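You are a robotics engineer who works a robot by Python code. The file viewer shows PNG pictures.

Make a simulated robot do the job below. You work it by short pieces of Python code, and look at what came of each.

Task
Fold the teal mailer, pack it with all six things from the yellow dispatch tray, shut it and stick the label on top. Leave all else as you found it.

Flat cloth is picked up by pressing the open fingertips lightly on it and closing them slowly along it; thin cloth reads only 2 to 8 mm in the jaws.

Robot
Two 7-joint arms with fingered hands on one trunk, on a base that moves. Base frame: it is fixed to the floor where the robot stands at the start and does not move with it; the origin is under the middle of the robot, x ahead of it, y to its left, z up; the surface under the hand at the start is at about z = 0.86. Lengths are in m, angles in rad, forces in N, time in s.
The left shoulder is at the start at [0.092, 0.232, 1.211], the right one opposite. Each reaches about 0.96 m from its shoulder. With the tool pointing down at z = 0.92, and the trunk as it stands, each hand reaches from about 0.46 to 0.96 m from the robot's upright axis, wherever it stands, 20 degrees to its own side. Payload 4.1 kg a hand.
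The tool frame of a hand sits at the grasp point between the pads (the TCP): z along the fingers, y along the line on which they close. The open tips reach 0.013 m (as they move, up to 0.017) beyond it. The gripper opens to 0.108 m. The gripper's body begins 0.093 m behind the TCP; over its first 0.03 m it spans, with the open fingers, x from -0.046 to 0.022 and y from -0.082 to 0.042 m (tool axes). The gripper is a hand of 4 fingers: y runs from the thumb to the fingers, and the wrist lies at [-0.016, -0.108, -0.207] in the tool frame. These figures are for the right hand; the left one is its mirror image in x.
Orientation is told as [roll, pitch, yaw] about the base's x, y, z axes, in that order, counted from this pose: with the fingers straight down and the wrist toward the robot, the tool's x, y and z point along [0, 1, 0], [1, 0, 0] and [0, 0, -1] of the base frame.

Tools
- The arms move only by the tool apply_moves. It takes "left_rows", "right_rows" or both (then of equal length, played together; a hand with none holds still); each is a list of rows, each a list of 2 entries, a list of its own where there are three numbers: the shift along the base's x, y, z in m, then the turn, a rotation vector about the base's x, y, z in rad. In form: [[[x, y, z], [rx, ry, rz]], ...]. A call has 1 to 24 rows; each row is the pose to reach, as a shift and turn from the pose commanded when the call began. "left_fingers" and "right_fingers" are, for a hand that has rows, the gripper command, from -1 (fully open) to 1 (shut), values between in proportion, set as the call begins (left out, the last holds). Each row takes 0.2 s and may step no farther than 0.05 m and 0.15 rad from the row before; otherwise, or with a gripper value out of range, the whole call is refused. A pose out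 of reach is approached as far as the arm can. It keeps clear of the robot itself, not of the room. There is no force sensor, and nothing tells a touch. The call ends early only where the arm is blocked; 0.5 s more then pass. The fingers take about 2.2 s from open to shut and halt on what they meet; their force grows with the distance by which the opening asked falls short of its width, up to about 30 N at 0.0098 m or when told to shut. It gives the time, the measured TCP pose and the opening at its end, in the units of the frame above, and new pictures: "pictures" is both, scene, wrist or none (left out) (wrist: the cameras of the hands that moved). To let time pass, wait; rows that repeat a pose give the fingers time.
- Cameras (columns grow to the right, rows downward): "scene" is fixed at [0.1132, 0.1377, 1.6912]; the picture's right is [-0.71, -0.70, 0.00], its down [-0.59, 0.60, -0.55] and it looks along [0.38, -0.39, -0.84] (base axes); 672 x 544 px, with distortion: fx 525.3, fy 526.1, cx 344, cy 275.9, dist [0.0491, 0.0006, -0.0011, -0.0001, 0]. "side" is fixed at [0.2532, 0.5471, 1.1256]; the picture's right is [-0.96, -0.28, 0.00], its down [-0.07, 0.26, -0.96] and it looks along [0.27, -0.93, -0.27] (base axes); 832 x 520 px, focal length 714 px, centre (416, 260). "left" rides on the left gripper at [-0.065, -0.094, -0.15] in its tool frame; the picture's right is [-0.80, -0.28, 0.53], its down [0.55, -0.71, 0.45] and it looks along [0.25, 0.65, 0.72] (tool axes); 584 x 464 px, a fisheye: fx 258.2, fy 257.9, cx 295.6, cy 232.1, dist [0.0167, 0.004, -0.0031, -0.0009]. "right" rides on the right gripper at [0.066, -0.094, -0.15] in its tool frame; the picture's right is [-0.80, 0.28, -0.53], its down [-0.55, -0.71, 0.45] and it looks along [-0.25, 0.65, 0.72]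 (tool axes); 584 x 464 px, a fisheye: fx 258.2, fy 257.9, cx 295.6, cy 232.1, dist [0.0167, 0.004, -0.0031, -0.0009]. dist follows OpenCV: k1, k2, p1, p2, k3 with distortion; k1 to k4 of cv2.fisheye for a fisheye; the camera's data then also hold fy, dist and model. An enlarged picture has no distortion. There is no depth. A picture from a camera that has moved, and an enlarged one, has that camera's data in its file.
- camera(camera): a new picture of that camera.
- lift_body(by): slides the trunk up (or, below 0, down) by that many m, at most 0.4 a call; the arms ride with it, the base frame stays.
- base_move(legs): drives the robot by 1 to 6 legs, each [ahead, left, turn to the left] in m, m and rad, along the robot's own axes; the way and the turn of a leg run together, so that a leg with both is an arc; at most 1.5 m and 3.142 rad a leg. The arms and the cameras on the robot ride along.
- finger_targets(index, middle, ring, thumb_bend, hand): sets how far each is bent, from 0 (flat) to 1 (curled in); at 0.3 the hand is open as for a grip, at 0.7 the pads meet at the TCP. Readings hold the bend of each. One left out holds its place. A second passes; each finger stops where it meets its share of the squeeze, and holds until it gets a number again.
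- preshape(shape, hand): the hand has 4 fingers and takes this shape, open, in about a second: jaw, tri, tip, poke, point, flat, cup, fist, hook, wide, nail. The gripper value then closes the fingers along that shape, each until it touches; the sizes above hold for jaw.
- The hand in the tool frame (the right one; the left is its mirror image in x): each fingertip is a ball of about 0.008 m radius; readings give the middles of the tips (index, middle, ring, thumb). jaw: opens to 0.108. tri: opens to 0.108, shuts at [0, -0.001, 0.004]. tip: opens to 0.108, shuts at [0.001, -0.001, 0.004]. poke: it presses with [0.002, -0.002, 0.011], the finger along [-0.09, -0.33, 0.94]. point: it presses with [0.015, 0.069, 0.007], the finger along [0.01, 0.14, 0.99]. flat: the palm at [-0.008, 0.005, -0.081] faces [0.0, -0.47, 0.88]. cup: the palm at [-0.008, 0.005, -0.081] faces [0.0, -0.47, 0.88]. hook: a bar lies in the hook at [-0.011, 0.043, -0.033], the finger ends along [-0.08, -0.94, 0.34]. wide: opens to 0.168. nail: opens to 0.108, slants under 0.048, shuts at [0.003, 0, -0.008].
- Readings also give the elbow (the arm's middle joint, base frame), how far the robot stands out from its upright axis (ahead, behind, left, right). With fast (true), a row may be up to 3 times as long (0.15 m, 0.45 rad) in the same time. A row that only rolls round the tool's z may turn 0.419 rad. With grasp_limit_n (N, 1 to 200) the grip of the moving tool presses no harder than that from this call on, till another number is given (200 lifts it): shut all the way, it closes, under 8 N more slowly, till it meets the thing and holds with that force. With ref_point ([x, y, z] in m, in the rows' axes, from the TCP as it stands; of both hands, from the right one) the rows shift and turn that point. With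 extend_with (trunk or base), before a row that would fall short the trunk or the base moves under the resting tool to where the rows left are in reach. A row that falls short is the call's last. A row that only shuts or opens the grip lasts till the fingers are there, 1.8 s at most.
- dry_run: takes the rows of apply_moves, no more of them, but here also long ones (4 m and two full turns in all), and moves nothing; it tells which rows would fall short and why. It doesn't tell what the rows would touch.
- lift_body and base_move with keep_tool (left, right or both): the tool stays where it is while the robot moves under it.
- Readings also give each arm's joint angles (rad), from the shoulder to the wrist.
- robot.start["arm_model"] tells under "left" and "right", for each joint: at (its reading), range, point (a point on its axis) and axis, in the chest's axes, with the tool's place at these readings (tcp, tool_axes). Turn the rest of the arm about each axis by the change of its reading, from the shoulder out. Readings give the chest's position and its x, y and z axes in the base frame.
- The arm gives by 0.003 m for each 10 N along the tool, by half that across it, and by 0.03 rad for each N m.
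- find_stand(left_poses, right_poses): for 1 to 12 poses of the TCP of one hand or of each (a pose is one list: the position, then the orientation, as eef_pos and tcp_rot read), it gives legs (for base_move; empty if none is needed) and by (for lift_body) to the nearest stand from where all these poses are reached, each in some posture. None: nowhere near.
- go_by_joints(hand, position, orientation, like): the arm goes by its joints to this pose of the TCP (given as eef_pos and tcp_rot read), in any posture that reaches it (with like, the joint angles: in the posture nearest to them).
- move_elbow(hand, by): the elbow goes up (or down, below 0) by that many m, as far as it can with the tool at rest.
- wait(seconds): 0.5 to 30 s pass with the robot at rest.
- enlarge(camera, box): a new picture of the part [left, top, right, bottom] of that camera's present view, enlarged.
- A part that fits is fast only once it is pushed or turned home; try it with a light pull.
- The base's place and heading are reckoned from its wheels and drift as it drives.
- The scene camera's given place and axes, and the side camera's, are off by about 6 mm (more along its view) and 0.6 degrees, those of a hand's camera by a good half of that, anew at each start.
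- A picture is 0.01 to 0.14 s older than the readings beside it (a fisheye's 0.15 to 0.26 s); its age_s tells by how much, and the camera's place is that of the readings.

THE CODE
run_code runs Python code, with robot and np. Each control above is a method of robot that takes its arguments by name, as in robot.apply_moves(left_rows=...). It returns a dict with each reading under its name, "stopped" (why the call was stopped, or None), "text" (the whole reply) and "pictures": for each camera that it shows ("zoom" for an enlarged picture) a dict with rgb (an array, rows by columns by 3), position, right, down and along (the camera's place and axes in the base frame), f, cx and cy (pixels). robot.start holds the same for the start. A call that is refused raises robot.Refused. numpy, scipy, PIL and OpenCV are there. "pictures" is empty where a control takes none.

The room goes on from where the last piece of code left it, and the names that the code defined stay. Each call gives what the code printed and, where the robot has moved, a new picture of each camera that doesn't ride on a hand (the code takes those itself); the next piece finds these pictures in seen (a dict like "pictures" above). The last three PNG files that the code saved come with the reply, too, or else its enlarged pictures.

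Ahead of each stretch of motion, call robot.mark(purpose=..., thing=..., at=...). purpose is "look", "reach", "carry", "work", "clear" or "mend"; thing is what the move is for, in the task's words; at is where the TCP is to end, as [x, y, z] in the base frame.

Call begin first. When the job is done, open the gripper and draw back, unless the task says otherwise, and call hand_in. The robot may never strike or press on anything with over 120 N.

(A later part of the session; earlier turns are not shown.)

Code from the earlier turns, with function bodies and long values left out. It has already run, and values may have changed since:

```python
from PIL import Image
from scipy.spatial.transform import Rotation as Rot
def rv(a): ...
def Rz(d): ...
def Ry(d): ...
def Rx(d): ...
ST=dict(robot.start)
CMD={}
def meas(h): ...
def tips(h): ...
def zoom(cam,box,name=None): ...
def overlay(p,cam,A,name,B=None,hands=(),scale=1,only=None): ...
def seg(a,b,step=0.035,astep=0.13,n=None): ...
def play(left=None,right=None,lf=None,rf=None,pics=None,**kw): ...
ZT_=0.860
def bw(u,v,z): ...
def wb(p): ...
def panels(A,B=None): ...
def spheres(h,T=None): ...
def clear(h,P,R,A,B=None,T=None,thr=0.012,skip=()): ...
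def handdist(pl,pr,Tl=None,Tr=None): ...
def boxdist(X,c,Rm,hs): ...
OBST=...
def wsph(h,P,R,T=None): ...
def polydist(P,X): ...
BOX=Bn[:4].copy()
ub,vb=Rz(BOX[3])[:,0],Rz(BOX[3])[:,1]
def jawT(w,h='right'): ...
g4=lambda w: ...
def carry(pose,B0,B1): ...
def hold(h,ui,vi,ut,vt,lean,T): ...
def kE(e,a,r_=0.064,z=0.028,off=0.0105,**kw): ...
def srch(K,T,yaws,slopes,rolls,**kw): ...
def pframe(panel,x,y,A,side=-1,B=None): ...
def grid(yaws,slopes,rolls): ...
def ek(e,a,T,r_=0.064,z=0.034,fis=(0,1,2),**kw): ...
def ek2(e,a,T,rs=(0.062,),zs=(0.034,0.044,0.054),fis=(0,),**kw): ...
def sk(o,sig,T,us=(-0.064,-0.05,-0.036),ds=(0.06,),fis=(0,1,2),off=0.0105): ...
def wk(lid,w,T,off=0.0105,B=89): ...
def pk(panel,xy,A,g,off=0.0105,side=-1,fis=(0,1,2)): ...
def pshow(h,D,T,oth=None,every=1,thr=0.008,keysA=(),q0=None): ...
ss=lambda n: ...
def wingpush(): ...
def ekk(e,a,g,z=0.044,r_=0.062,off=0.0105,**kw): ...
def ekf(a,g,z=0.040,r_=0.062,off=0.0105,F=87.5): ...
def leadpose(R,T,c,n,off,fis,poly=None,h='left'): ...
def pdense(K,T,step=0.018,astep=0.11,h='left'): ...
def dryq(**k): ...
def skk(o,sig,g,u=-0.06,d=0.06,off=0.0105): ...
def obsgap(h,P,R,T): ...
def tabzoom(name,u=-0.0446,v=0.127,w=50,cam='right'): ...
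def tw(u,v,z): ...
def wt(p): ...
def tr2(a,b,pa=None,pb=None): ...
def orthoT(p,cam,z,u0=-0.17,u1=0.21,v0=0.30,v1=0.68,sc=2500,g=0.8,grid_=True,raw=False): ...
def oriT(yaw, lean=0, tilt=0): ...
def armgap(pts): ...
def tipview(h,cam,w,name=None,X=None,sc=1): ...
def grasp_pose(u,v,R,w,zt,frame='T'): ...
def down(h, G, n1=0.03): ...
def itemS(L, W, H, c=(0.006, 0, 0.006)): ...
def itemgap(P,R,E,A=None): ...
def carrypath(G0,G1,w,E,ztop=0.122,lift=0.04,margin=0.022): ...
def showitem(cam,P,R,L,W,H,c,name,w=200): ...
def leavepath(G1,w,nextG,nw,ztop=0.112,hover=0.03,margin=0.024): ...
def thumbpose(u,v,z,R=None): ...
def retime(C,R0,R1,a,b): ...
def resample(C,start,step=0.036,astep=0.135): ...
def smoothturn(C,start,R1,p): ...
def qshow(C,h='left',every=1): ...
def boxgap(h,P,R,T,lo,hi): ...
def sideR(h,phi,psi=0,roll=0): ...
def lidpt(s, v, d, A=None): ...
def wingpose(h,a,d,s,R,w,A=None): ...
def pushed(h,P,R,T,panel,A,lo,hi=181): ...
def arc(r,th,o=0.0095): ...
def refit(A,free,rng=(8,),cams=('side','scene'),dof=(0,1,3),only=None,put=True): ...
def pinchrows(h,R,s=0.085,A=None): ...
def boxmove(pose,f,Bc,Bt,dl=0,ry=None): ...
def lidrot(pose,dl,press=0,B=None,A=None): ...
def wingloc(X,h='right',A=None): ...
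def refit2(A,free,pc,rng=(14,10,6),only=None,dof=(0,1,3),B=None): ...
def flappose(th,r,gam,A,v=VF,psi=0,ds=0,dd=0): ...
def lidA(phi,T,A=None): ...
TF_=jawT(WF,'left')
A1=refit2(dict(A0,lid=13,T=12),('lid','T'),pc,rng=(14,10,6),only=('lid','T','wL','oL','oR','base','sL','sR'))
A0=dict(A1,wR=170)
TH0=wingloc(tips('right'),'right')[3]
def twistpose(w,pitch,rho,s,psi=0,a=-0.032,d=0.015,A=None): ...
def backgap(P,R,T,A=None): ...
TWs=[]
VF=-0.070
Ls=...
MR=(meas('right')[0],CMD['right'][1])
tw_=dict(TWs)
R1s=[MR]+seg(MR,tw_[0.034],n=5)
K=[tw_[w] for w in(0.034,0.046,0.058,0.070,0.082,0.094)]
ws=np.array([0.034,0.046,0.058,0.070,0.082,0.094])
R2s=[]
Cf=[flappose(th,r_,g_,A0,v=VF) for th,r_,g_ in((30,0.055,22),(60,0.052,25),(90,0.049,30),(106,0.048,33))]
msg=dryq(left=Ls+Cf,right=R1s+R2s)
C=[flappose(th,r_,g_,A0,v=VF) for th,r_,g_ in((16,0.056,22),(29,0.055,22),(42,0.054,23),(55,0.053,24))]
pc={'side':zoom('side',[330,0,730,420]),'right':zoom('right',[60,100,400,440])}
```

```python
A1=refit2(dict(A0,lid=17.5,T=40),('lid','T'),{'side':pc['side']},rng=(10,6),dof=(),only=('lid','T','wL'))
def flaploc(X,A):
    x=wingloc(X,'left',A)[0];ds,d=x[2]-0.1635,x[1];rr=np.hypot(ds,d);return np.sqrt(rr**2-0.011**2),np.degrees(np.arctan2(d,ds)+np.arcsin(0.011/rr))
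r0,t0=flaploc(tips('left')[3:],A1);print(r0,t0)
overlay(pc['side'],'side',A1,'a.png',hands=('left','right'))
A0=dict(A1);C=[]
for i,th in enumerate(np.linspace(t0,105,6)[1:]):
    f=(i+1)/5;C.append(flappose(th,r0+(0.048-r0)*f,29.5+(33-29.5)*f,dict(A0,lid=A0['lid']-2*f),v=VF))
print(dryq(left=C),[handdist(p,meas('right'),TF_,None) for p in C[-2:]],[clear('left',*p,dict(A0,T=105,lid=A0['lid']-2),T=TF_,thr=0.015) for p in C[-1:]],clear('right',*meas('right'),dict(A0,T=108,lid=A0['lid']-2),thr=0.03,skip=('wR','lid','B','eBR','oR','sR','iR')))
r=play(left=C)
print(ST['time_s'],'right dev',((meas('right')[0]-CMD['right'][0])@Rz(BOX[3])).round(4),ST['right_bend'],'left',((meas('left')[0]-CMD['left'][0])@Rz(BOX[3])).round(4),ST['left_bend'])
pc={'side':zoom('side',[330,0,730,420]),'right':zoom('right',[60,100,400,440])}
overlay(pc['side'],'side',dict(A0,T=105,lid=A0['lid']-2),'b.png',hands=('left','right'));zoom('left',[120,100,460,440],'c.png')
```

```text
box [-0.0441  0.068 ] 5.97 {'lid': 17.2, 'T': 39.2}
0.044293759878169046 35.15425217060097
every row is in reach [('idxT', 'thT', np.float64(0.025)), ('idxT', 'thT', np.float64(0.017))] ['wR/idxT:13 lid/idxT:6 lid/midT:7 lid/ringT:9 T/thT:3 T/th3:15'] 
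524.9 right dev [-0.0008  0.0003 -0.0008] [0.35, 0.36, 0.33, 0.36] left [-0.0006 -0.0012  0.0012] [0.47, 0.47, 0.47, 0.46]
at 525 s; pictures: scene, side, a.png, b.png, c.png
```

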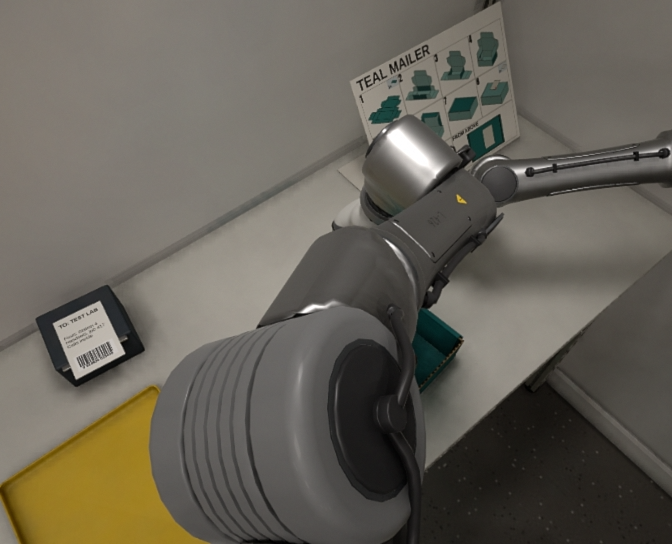

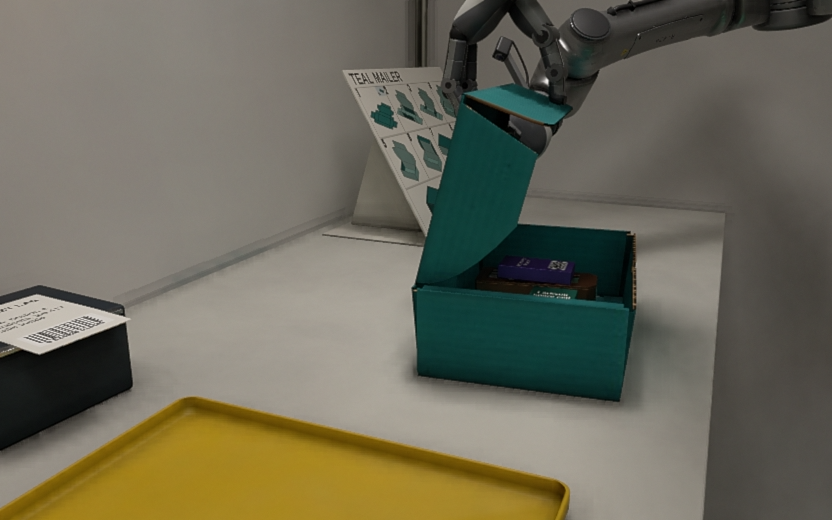

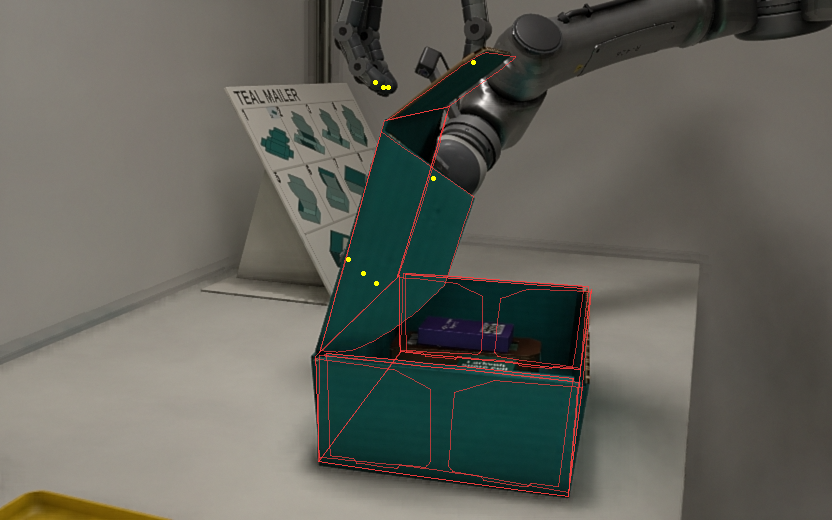

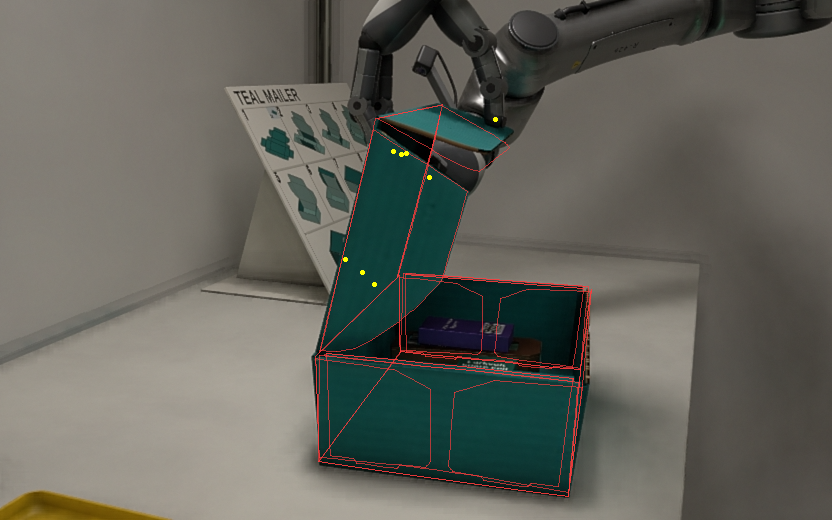

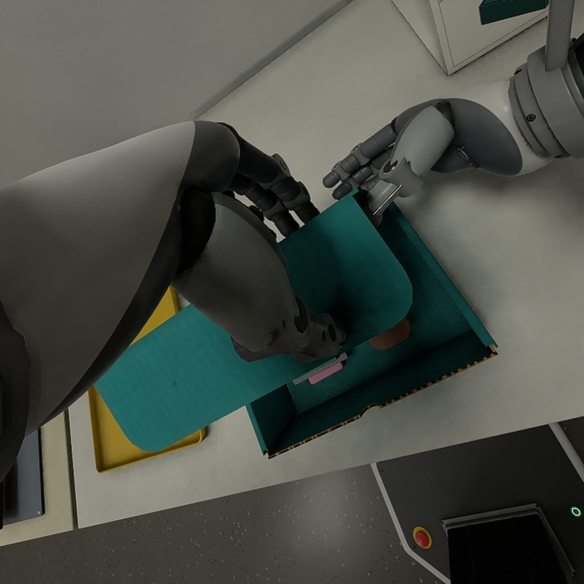

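```python
best=[]
for T_ in (88,92,96):
    overlay(pc['side'],'side',dict(A0,T=T_,lid=15.2),'t%d.png'%T_,only=('T','lid'))
I=Image.new('RGB',(1500,420))
for i,T_ in enumerate((88,92,96)): I.paste(Image.open('t%d.png'%T_).crop((350,70,550,210)).resize((500,350),Image.BICUBIC),(i*500,0))
I.save('a.png')
A0=dict(A0,lid=15.2,T=92);print(flaploc(tips('left')[3:],A0))
TR=jawT(0.094,'right');P0,R0=CMD['right'];X0=TR@R0.T+P0;print(wb(X0).round(4),wingloc(X0[3:]))
def twopoint(R0,T,i,j,Xi,dirj):
    a=R0@(T[j]-T[i]);b=dirj-Xi;ax=np.cross(a,b);ang=np.arctan2(np.linalg.norm(ax),a@b);R=rv(ax/np.linalg.norm(ax)*ang)@R0;return Xi-R@T[i],R
Rs=[];Rc=R0;Lr=np.linalg.norm(TR[3]-TR[2])
for (a,d),zr in zip(((-0.030,0.025),(-0.022,0.034),(-0.010,0.040),(0.004,0.042),(0.016,0.042),(0.026,0.041)),(0.076,0.073,0.070,0.067,0.065,0.063)):
    ring=bw(0.0995,-0.100,zr);ring[2]=ZT_+zr
    s=min(np.arange(0.04,0.12,0.0005),key=lambda s:abs(np.linalg.norm(lidpt(s,-(0.1225+a),d)-ring)-Lr))
    p=twopoint(Rc,TR,2,3,ring,lidpt(s,-(0.1225+a),d));Rc=p[1];Rs.append(p);print(round(s,3),clear('right',*p,dict(A0,wR=108),T=TR,thr=0.009,skip=('wR',)))
print(dryq(right=Rs));qshow(Rs,'right',every=2)
for phi in (77,65,50,35,21,0): 
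    A=dict(lidA(phi,105),wR=100);p=flappose(106,0.047,35,A,v=VF);print(phi,clear('right',*Rs[-1],A,T=TR,thr=0.015,skip=('B','eBR','oR','sR','iR')),handdist(p,Rs[-1],TF_,TR))
```

```text
(np.float64(0.05200438783950673), np.float64(98.45180238544202))
[[ 0.1299 -0.0912  0.1015]
 [ 0.1149 -0.093   0.09  ]
 [ 0.1004 -0.0986  0.08  ]
 [ 0.0553 -0.09    0.1816]] [[-0.032   0.0094  0.1057]]
0.099 B/ringT:4 B/ring3:6 B/ring2:7 eBR/ring2:7 lid/ringT:5 lid/ring3:7 lid/ring2:8
0.093 B/ringT:4 B/ring3:7 B/ring2:8 eBR/ring2:8 lid/ringT:6
0.087 B/ringT:4 B/ring3:7 lid/ringT:8
0.08 B/ringT:4 B/ring3:8
0.075 B/ringT:4
0.069 B/ringT:5
every row is in reach
0 [ 0.048 -0.018  0.135] 3.0 [ 0.69  1.05 -0.62  1.88  1.75 -0.82  1.67] 0.0 [-0.3  -0.41  0.21]
2 [ 0.042 -0.03   0.126] 16.0 [ 0.48  0.73 -0.19  1.77  1.74 -1.13  1.36] 0.0 [-0.32 -0.35  0.09]
4 [ 0.043 -0.044  0.118] 32.0 [ 0.51  0.59 -0.04  1.51  1.92 -1.36  1.09] 0.0 [-0.3  -0.31  0.07]
5 [ 0.045 -0.049  0.114] 38.0 [ 0.55  0.56 -0.02  1.38  1.99 -1.45  1.  ] 0.0 [-0.29 -0.29  0.07]
77 lid/midT:13 lid/ringT:14 ('idxT', 'thT', np.float64(0.081))
65 lid/midT:13 lid/ringT:14 ('idxT', 'thT', np.float64(0.07))
50 lid/midT:13 lid/ringT:14 ('idxT', 'thT', np.float64(0.061))
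35 lid/midT:13 lid/ringT:14 ('idxT', 'thT', np.float64(0.059))
21 lid/midT:13 lid/ringT:14 ('idxT', 'thT', np.float64(0.065))
0 lid/midT:13 lid/ringT:14 ('idxT', 'thT', np.float64(0.083))
at 525 s; pictures: scene, side, t92.png, t96.png, a.png
```

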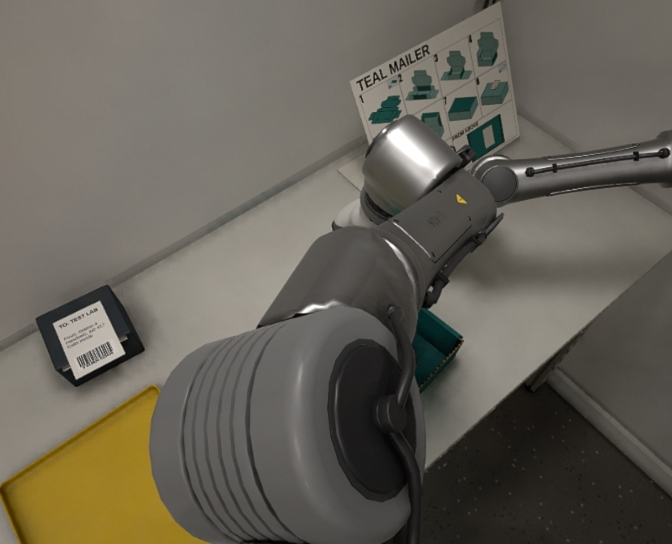

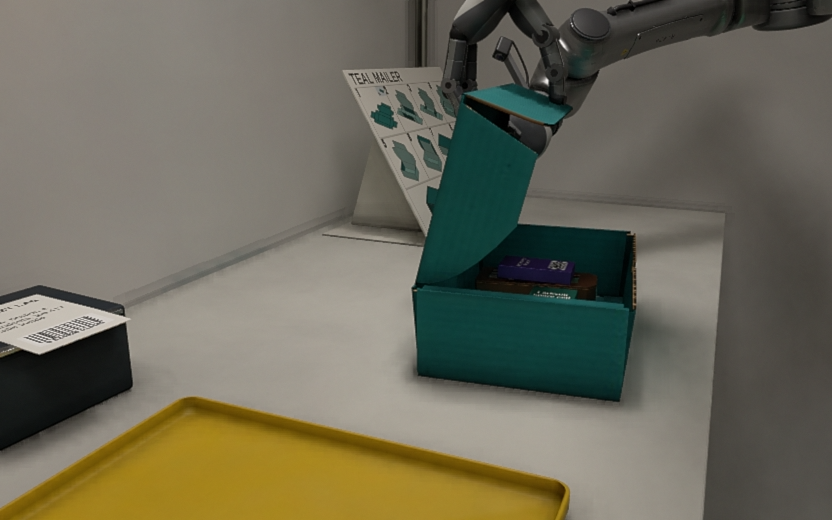

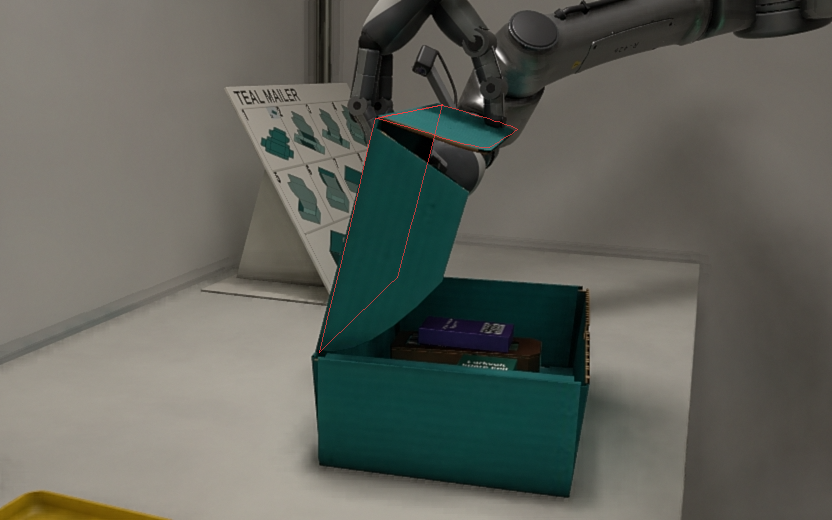

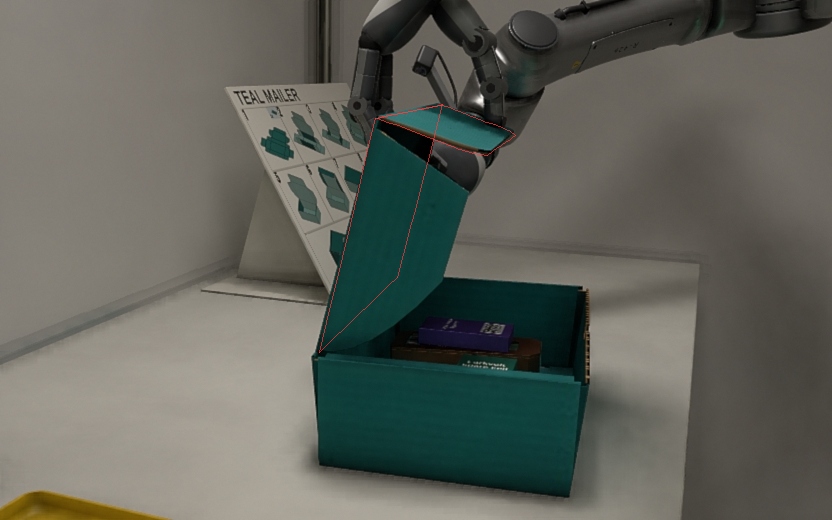

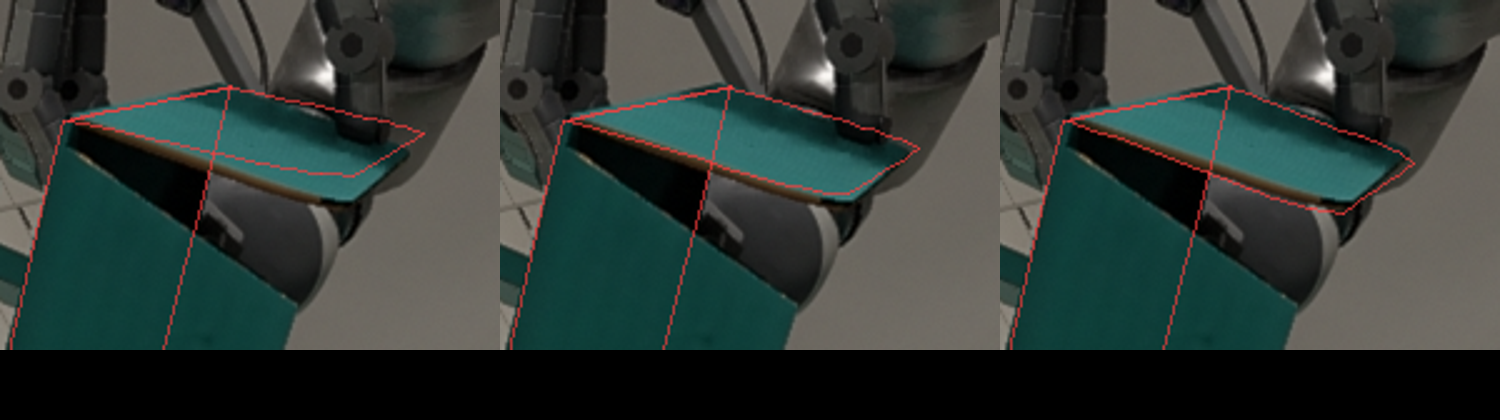

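```python
S=wsph('right',*Rs[-1],TR);print([(o[3],round(float((boxdist(S[:,:3],*o[:3])-S[:,3]).min()),3)) for o in OBST if o[3] in('card','card2','card3','table')])
A0=dict(A0,lid=14.7,T=95)
Ls=[CMD['left']]*3+[flappose(107,0.048,33.5,A0,v=VF),flappose(109.5,0.048,34,A0,v=VF)]
Rs2=resample(Rs,CMD['right'],step=0.012,astep=0.11)
robot.mark(purpose='clear',thing='right lid wing',at=list(Rs[-1][0]))
r=play(left=Ls,right=Rs2+[Rs2[-1]])
print(ST['time_s'],len(Rs2),'right dev',((meas('right')[0]-CMD['right'][0])@Rz(BOX[3])).round(4),ST['right_bend'],ST['right_joint angles'],'left',((meas('left')[0]-CMD['left'][0])@Rz(BOX[3])).round(4),ST['left_bend'])
pc={'side':zoom('side',[330,0,730,420]),'right':zoom('right',[60,100,400,440]),'left':zoom('left',[120,100,460,440])}
overlay(pc['side'],'side',dict(A0,T=103,wR=108),'a.png',hands=('left','right'));overlay(pc['left'],'left',dict(A0,T=103,wR=108),'b.png',hands=('left','right'));overlay(pc['right'],'right',dict(A0,T=103,wR=108),'c.png',hands=('left','right'))
```

```text
[('table', 0.031), ('card', 0.052), ('card2', 0.089), ('card3', 0.136)]
527.6 7 right dev [-0.0002  0.0007 -0.0002] [0.35, 0.36, 0.35, 0.35] [0.686, 0.883, -0.555, 1.34, 2.505, -1.154, 0.733] left [-0.0012 -0.0002  0.001 ] [0.48, 0.48, 0.52, 0.47]
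at 528 s; pictures: scene, side, a.png, b.png, c.png
```

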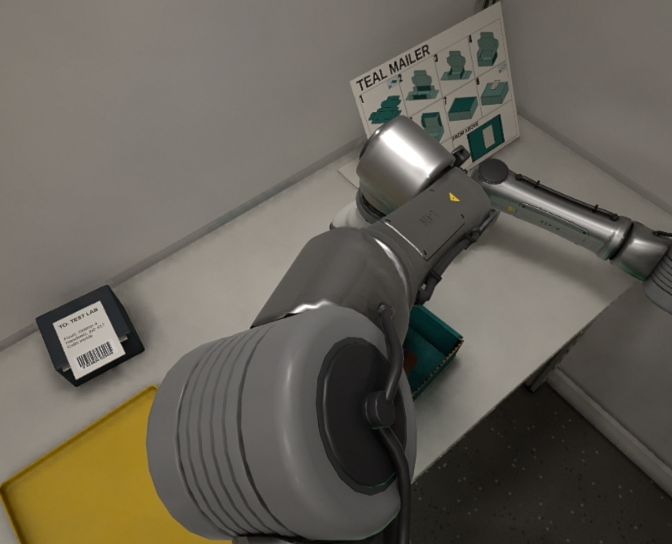

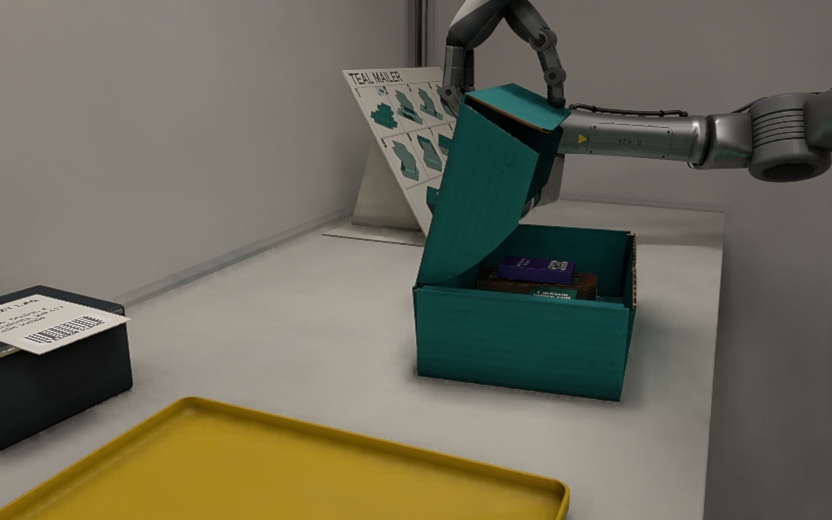

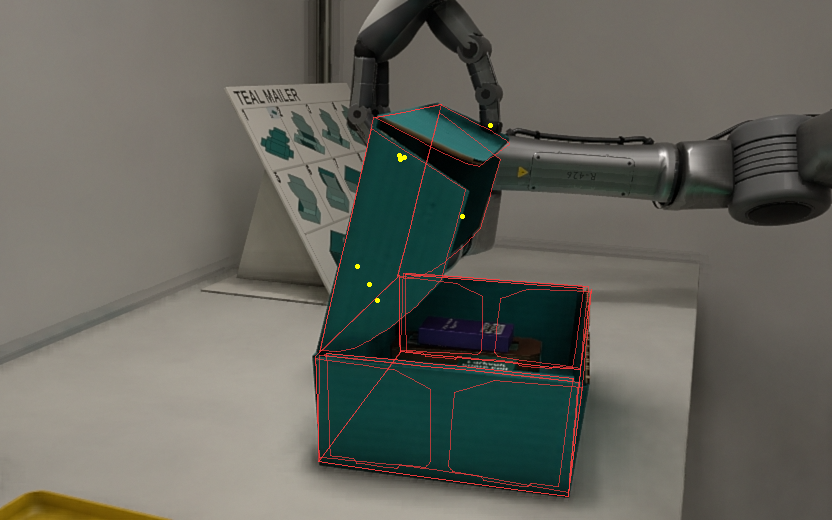

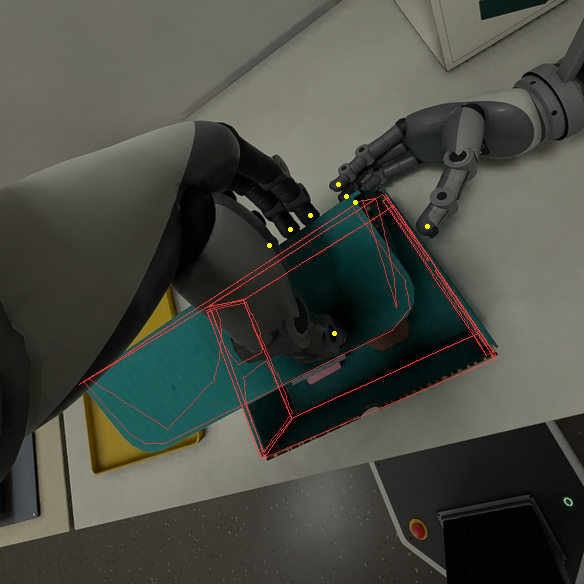

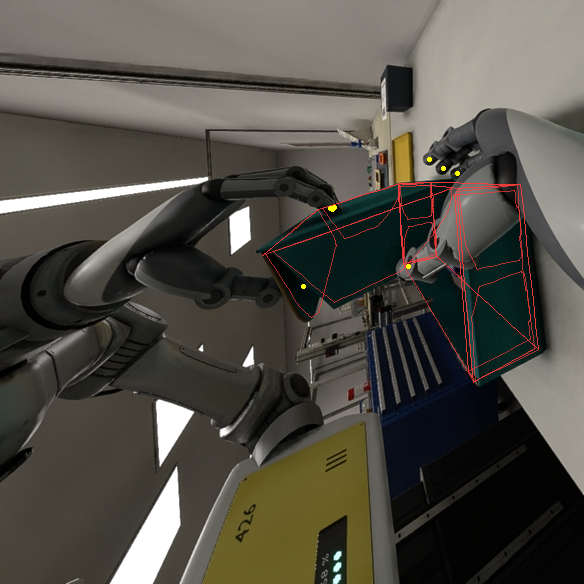

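```python
A0=dict(A0,T=101,wR=104);phi0=180-A0['B']-A0['lid'];print(phi0)
D=[];phis=[74,68,61,54,47,41,36,33]
for i,phi in enumerate(phis):
    A=lidA(phi,104);D.append(flappose(109.5+3.0*min(1,(i+1)/5),0.048,34,A,v=VF))
E_=[flappose(112.5,0.048,34,lidA(phi,104),v=VF) for phi in(28,23)]
msg=dryq(left=D+E_);print(msg);qshow(D+E_,every=3)
print([clear('left',*p,lidA(phi,104),T=TF_,thr=0.012,skip=('T','lid')) for p,phi in zip(D+E_,phis+[28,23])])
if 'every row' in msg:
    robot.mark(purpose='work',thing='mailer lid (close it, flap inside)',at=list(E_[-1][0]))
    r=play(left=D+[D[-1]])
    print(ST['time_s'],'right dev',((meas('right')[0]-CMD['right'][0])@Rz(BOX[3])).round(4),ST['right_bend'],'left',((meas('left')[0]-CMD['left'][0])@Rz(BOX[3])).round(4),ST['left_bend'],ST['left_joint angles'])
    A2=dict(lidA(33,104),wR=104)
    pc={'side':zoom('side',[390,130,710,420]),'right':zoom('right',[200,160,420,380]),'left':zoom('left',[120,100,460,440])}
    overlay(pc['side'],'side',A2,'a.png',hands=('left','right'),only=('lid','T','F','wL'));overlay(pc['left'],'left',A2,'b.png',hands=('left','right'),only=('lid','T','F'));overlay(pc['right'],'right',A2,'c.png',hands=('left','right'),only=('lid','T','F','wR'))
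```

```text
77.68743883127712
every row is in reach
0 [-0.001 -0.001  0.209] 6.0 [ 1.92  0.41 -1.53  1.62  1.59 -1.36  1.67] 0.0 [-0.16  0.33  0.48]
3 [-0.041 -0.005  0.183] 6.0 [ 1.92  0.4  -1.62  1.96  1.17 -1.44  2.11] 0.0 [-0.16  0.33  0.48]
6 [-0.067 -0.008  0.149] 6.0 [ 1.88  0.27 -1.76  2.11  0.84 -1.7   2.41] 0.0 [-0.15  0.29  0.45]
9 [-0.079 -0.009  0.121] 6.0 [ 1.82  0.14 -1.88  2.11  0.65 -1.93  2.54] 0.0 [-0.15  0.25  0.41]
['', '', '', '', '', '', '', '', '', '']
530.5 right dev [ 0.     -0.0001 -0.0005] [0.35, 0.36, 0.36, 0.35] left [ 0.0008 -0.0001  0.0014] [0.47, 0.48, 0.47, 0.48] [2.054, 0.223, -1.895, 2.142, 0.899, -1.597, 2.576]
at 530 s; pictures: scene, side, a.png, b.png, c.png
```

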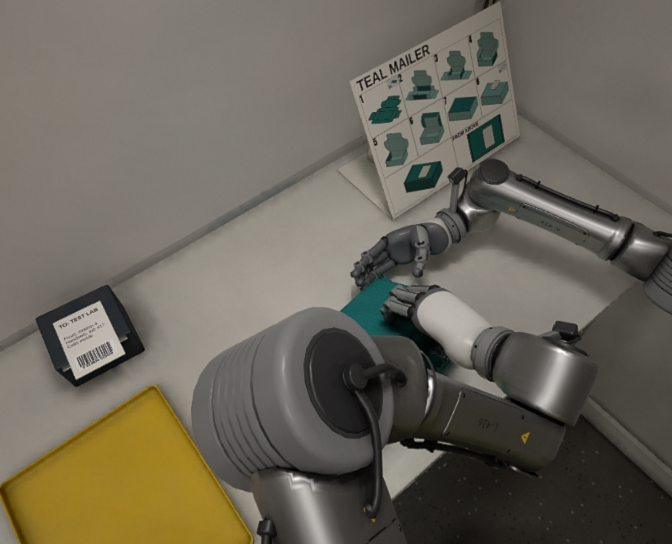

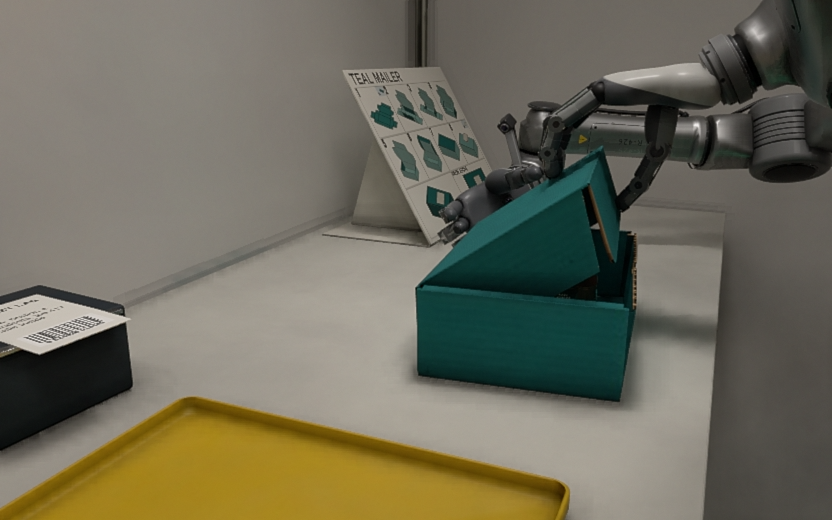

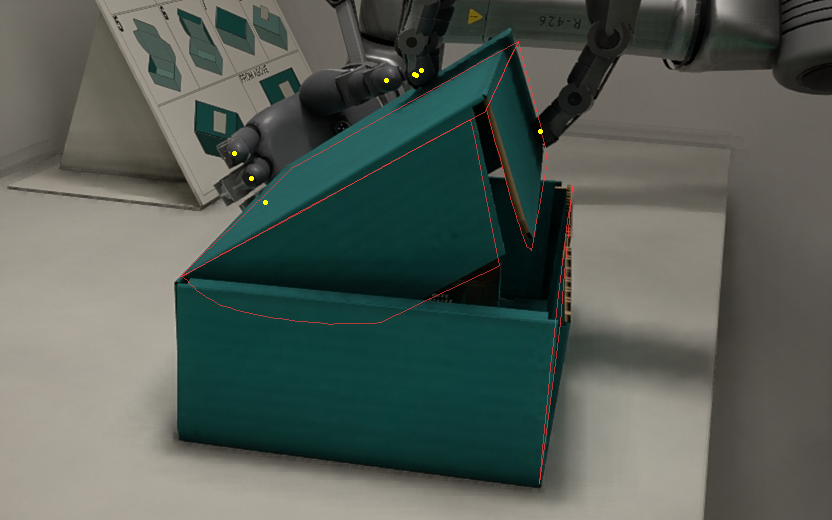

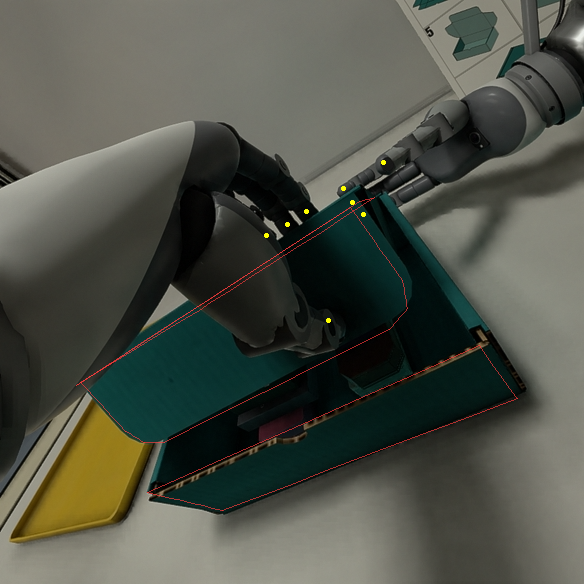

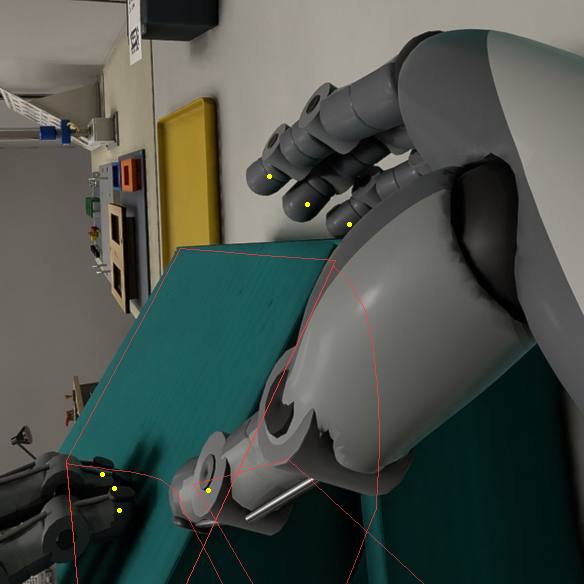

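```python
A2=dict(lidA(35,102),wR=104)
A1=refit2(A2,('lid','T'),{'side':pc['side']},rng=(8,5),dof=(),only=('lid','T','wL'))
z=zoom('side',[560,170,680,330])
for i,(dl,T_) in enumerate(((0,A1['T']),)):
    overlay(z,'side',dict(A1,T=T_),'a.png',hands=('left',),only=('lid','T','F','wL'))
Image.fromarray((((z['rgb']/255.)**0.6)*255).astype(np.uint8)).save('b.png')
PP=panels(A1);hg=wb(lidpt(0,0,0,A1));tip=wb(PP['T'][3]);fw=wb(PP['F'][1])
print('phi',180-A1['B']-A1['lid'],'hinge',hg.round(4),'tip',tip.round(4),'r',np.hypot(*(tip-hg)[[0,2]]).round(4),'wall',fw.round(4),np.hypot(*(fw-hg)[[0,2]]).round(4))
print(flaploc(tips('left')[3:],A1),wingloc(tips('left'),'left',A1).round(4),wb(tips('left')).round(4))
```

```text
box [-0.0441  0.068 ] 5.97 {'lid': 55.9, 'T': 105.7}
phi 36.47634555008949 hinge [ 0.0877 -0.      0.0813] tip [-0.0682  0.0944  0.1114] r 0.1587 wall [-0.0872 -0.1302  0.0813] 0.1748
(np.float64(0.05612094073449354), np.float64(112.86348817290309)) [[-0.2039 -0.0096  0.1128]
 [-0.186  -0.0096  0.1121]
 [-0.1678 -0.0115  0.1148]
 [-0.1922  0.056   0.1518]] [[ 0.0032 -0.0809  0.1556]
 [ 0.0037 -0.0631  0.1552]
 [ 0.0027 -0.045   0.1583]
 [-0.0668 -0.0693  0.1262]]
at 530 s; pictures: a.png, b.png
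```

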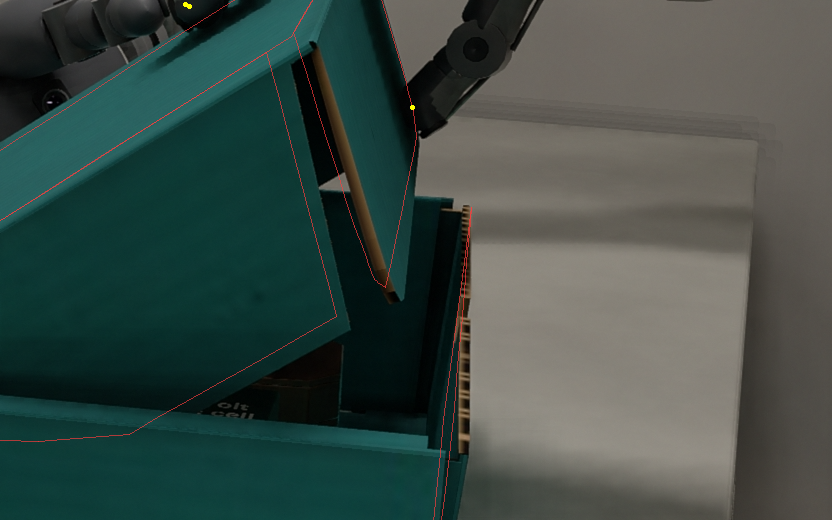

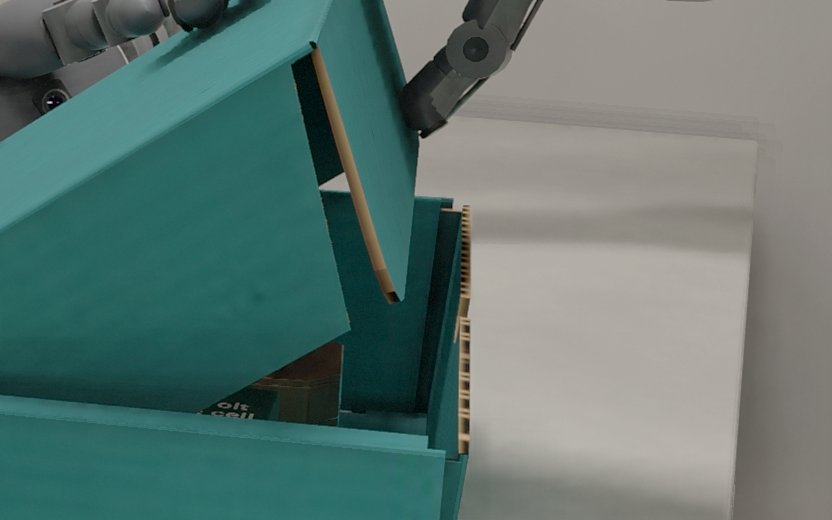

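```python
A0=dict(A1,lid=180-34.5-A1['B'],T=105)
E_=[flappose(112.5,0.048,34,lidA(phi,104),v=VF) for phi in(29.5,25.5,22.5,21,21)]
msg=dryq(left=E_);print(msg)
if 'every row' in msg:
    r=play(left=E_)
    print(ST['time_s'],'left',((meas('left')[0]-CMD['left'][0])@Rz(BOX[3])).round(4),ST['left_bend'],ST['left_joint angles'],wb(tips('left')).round(4))
    z=zoom('side',[540,170,690,330]);Image.fromarray((((z['rgb']/255.)**0.6)*255).astype(np.uint8)).save('a.png')
    z2=zoom('left',[120,100,460,440]);Image.fromarray((((z2['rgb']/255.)**0.6)*255).astype(np.uint8)).save('b.png')
```

```text
every row is in reach
531.6 left [-0.0027 -0.0009  0.0005] [0.47, 0.47, 0.47, 0.48] [2.037, 0.068, -2.016, 2.142, 0.794, -1.796, 2.763] [[-0.0136 -0.0817  0.1356]
 [-0.0131 -0.0639  0.1352]
 [-0.0147 -0.0458  0.1381]
 [-0.0758 -0.0701  0.092 ]]
at 532 s; pictures: scene, side, a.png, b.png
```

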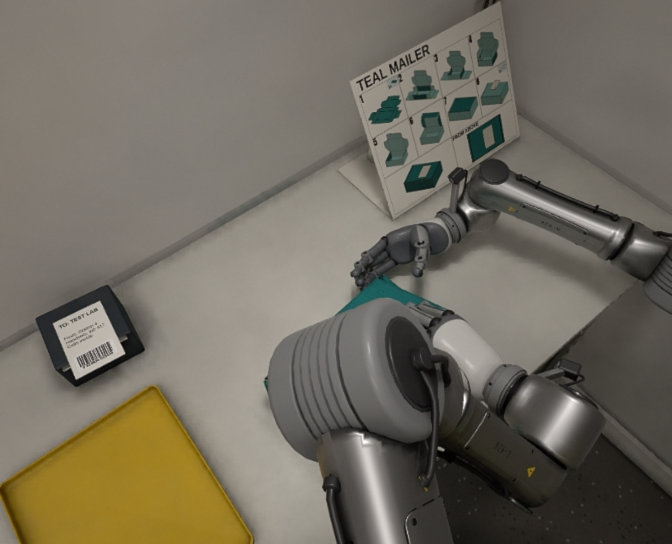

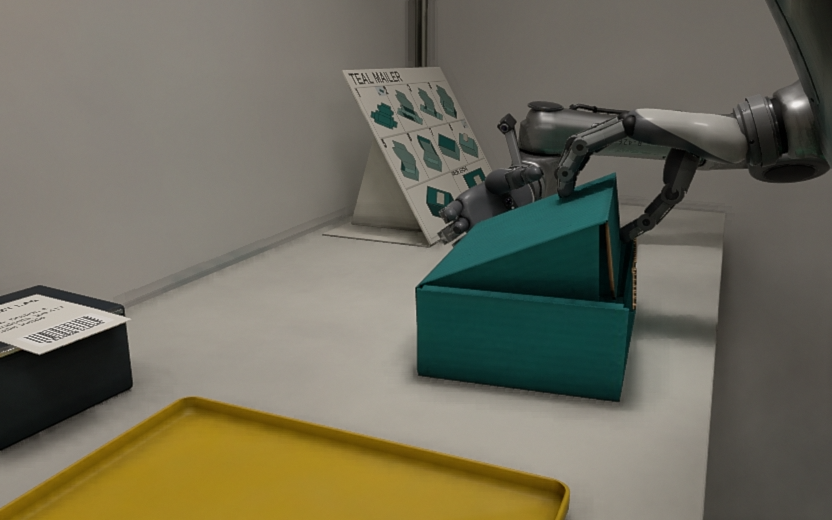

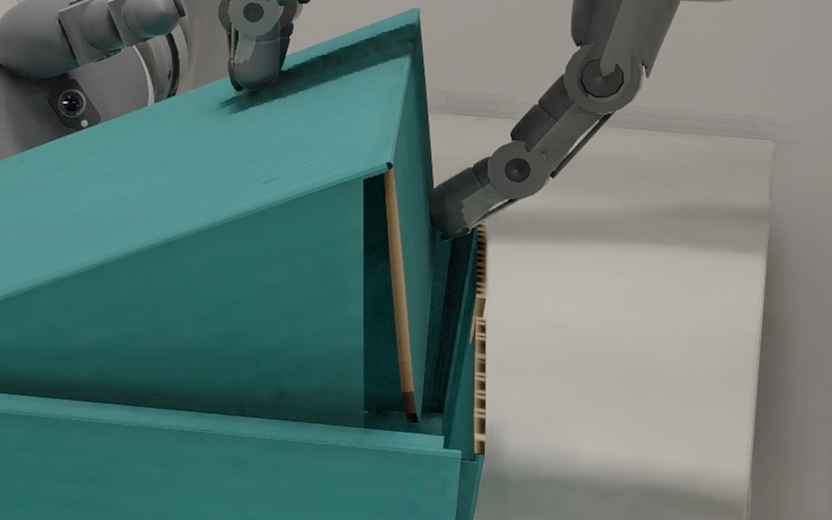

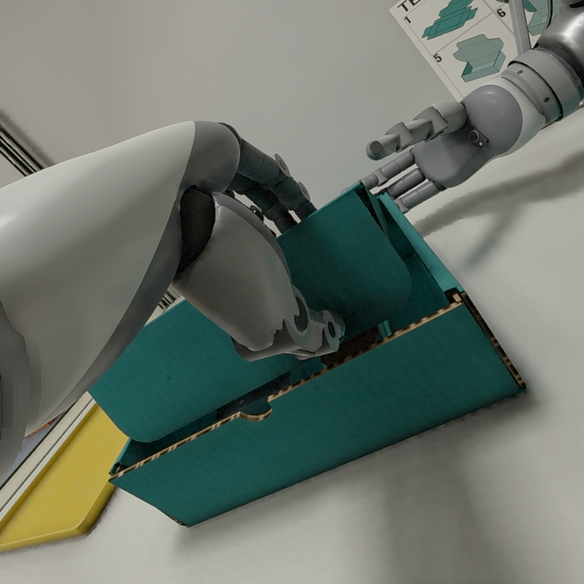

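```python
Pc,Rc=CMD['left'];X=TF_@Rc.T+Pc;Xb=wb(X);print(Xb.round(4));t0=np.degrees(np.arctan2(Xb[1,2]-Xb[3,2],Xb[1,0]-Xb[3,0]));print(t0)
def rolled(t): return rv(vb*np.radians(t0-t))@Rc
def onlid(phi,s,t,press=0.0):
    R=rolled(t);return lidpt(s,Xb[1,1],-0.0105+press,lidA(phi,90))-R@TF_[1],R
th=X[3]-0.001*ub
EG=[(th-rolled(t)@TF_[3],rolled(t)) for t in (t0-4,t0-8,t0-12)]
print([wingloc(TF_[1:2]@R.T+P,'left',lidA(18,90)).round(4) for P,R in EG])
EG+=[onlid(phi,s,t,0.001) for phi,s,t in((14.5,0.104,16.5),(11,0.104,10),(7.5,0.104,3.5),(4,0.104,-3),(2,0.104,-6))]
for P,R in EG: print(wb(TF_@R.T+P)[[1,3]].round(4).tolist(),clear('left',P,R,lidA(0,90),T=TF_,thr=0.007,skip=('lid','T')))
msg=dryq(left=EG);print(msg)
if 'every row' in msg:
    robot.mark(purpose='work',thing='mailer lid (press it shut)',at=list(EG[-1][0]))
    r=play(left=EG+[EG[-1]])
    print(ST['time_s'],'left',((meas('left')[0]-CMD['left'][0])@Rz(BOX[3])).round(4),ST['left_bend'],wb(tips('left')).round(4))
    z=zoom('side',[400,190,680,410]);Image.fromarray((((z['rgb']/255.)**0.6)*255).astype(np.uint8)).save('a.png')
    z2=zoom('left',[120,100,460,440]);Image.fromarray((((z2['rgb']/255.)**0.6)*255).astype(np.uint8)).save('b.png')
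```

```text
[[-0.0103 -0.0821  0.134 ]
 [-0.0099 -0.0631  0.1343]
 [-0.0122 -0.0451  0.1376]
 [-0.0737 -0.0696  0.0915]]
33.83381720510067
[array([[-0.186 , -0.0167,  0.1067]]), array([[-0.186 , -0.0129,  0.1028]]), array([[-0.186 , -0.0089,  0.0992]])]
[[-0.008, -0.0631, 0.1298], [-0.0747, -0.0696, 0.0915]] 
[[-0.0055, -0.0631, 0.125], [-0.0747, -0.0696, 0.0915]] 
[[-0.0034, -0.0631, 0.1201], [-0.0747, -0.0696, 0.0915]] 
[[-0.01, -0.0627, 0.1163], [-0.0838, -0.0692, 0.0945]] F/thT:6
[[-0.012, -0.0627, 0.1103], [-0.0877, -0.0692, 0.0969]] 
[[-0.0136, -0.0627, 0.1041], [-0.0903, -0.0692, 0.0994]] 
[[-0.0148, -0.0627, 0.0979], [-0.0916, -0.0692, 0.1019]] 
[[-0.0153, -0.0627, 0.0943], [-0.0918, -0.0692, 0.1024]] 
every row is in reach
533.8 left [-0.0014 -0.0011  0.0016] [0.48, 0.49, 0.47, 0.48] [[-0.0171 -0.0814  0.0972]
 [-0.0189 -0.0633  0.0972]
 [-0.0163 -0.0455  0.0999]
 [-0.0928 -0.0699  0.1035]]
at 534 s; pictures: scene, side, a.png, b.png
```

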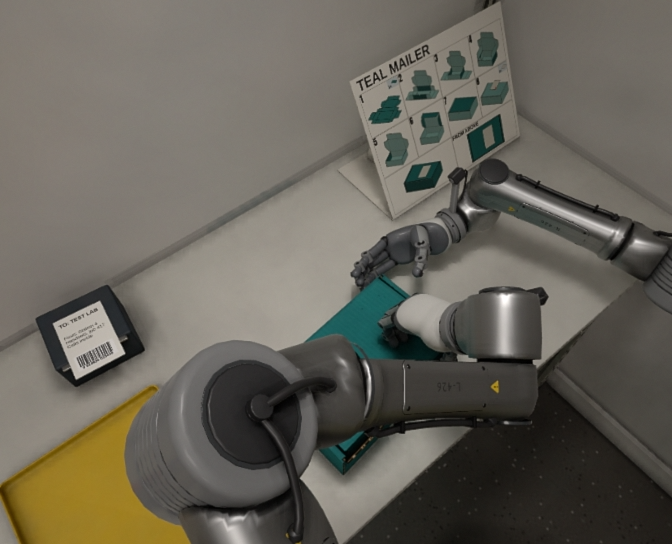

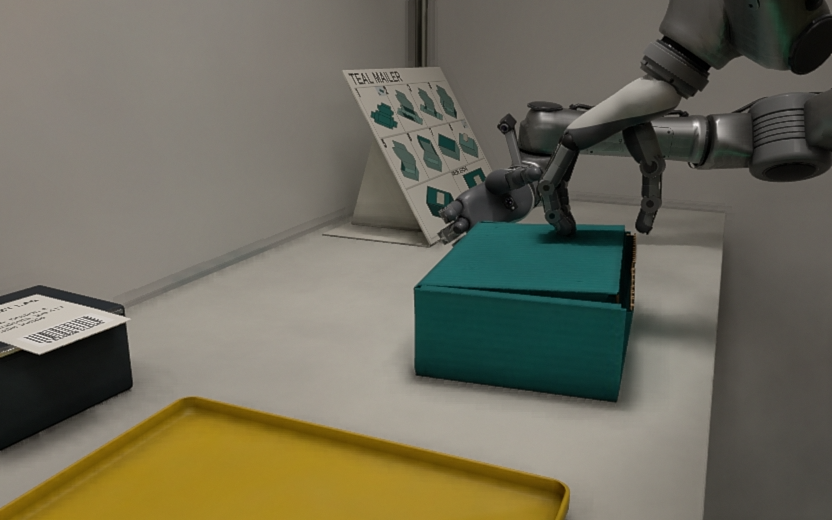

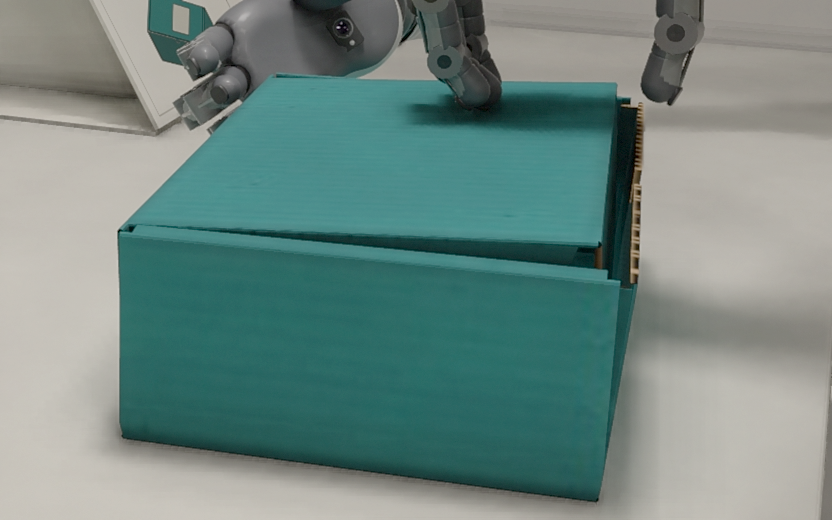

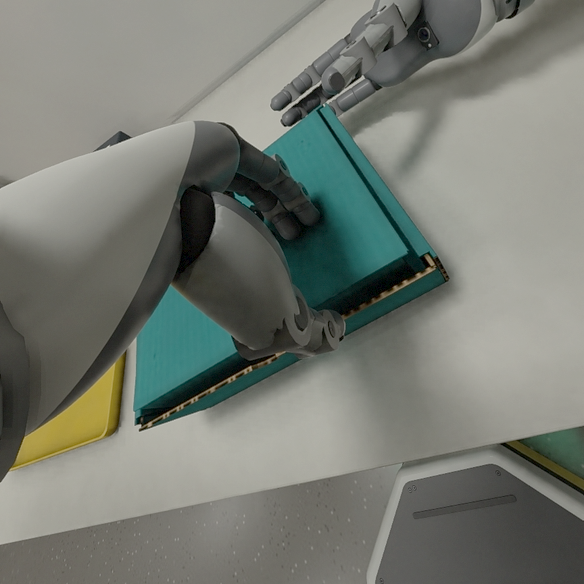

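```python
Pc,Rc=CMD['left']
for dz in((0.004,0.008),(0.0115,0.0115)):
    r=play(left=[(Pc-[0,0,d],Rc) for d in dz])
    dev=(meas('left')[0]-CMD['left'][0])@Rz(BOX[3]);print(dz,ST['time_s'],dev.round(4),ST['left_bend'],wb(tips('left')).round(4))
    if dev[2]>0.0042: break
z=zoom('side',[400,190,680,410]);Image.fromarray((((z['rgb']/255.)**0.6)*255).astype(np.uint8)).save('a.png')
z2=zoom('left',[120,100,460,440]);Image.fromarray((((z2['rgb']/255.)**0.6)*255).astype(np.uint8)).save('b.png')
```

```text
(0.004, 0.008) 534.7 [0.0015 0.0009 0.0011] [0.48, 0.48, 0.47, 0.48] [[-0.0154 -0.08    0.0879]
 [-0.0141 -0.0616  0.0878]
 [-0.0135 -0.0434  0.0914]
 [-0.0898 -0.068   0.0949]]
(0.0115, 0.0115) 535.6 [ 0.0006 -0.0001  0.0029] [0.48, 0.47, 0.47, 0.48] [[-0.0154 -0.0814  0.0866]
 [-0.0142 -0.0621  0.0866]
 [-0.0144 -0.0445  0.0899]
 [-0.0908 -0.0689  0.093 ]]
at 536 s; pictures: scene, side, a.png, b.png
```

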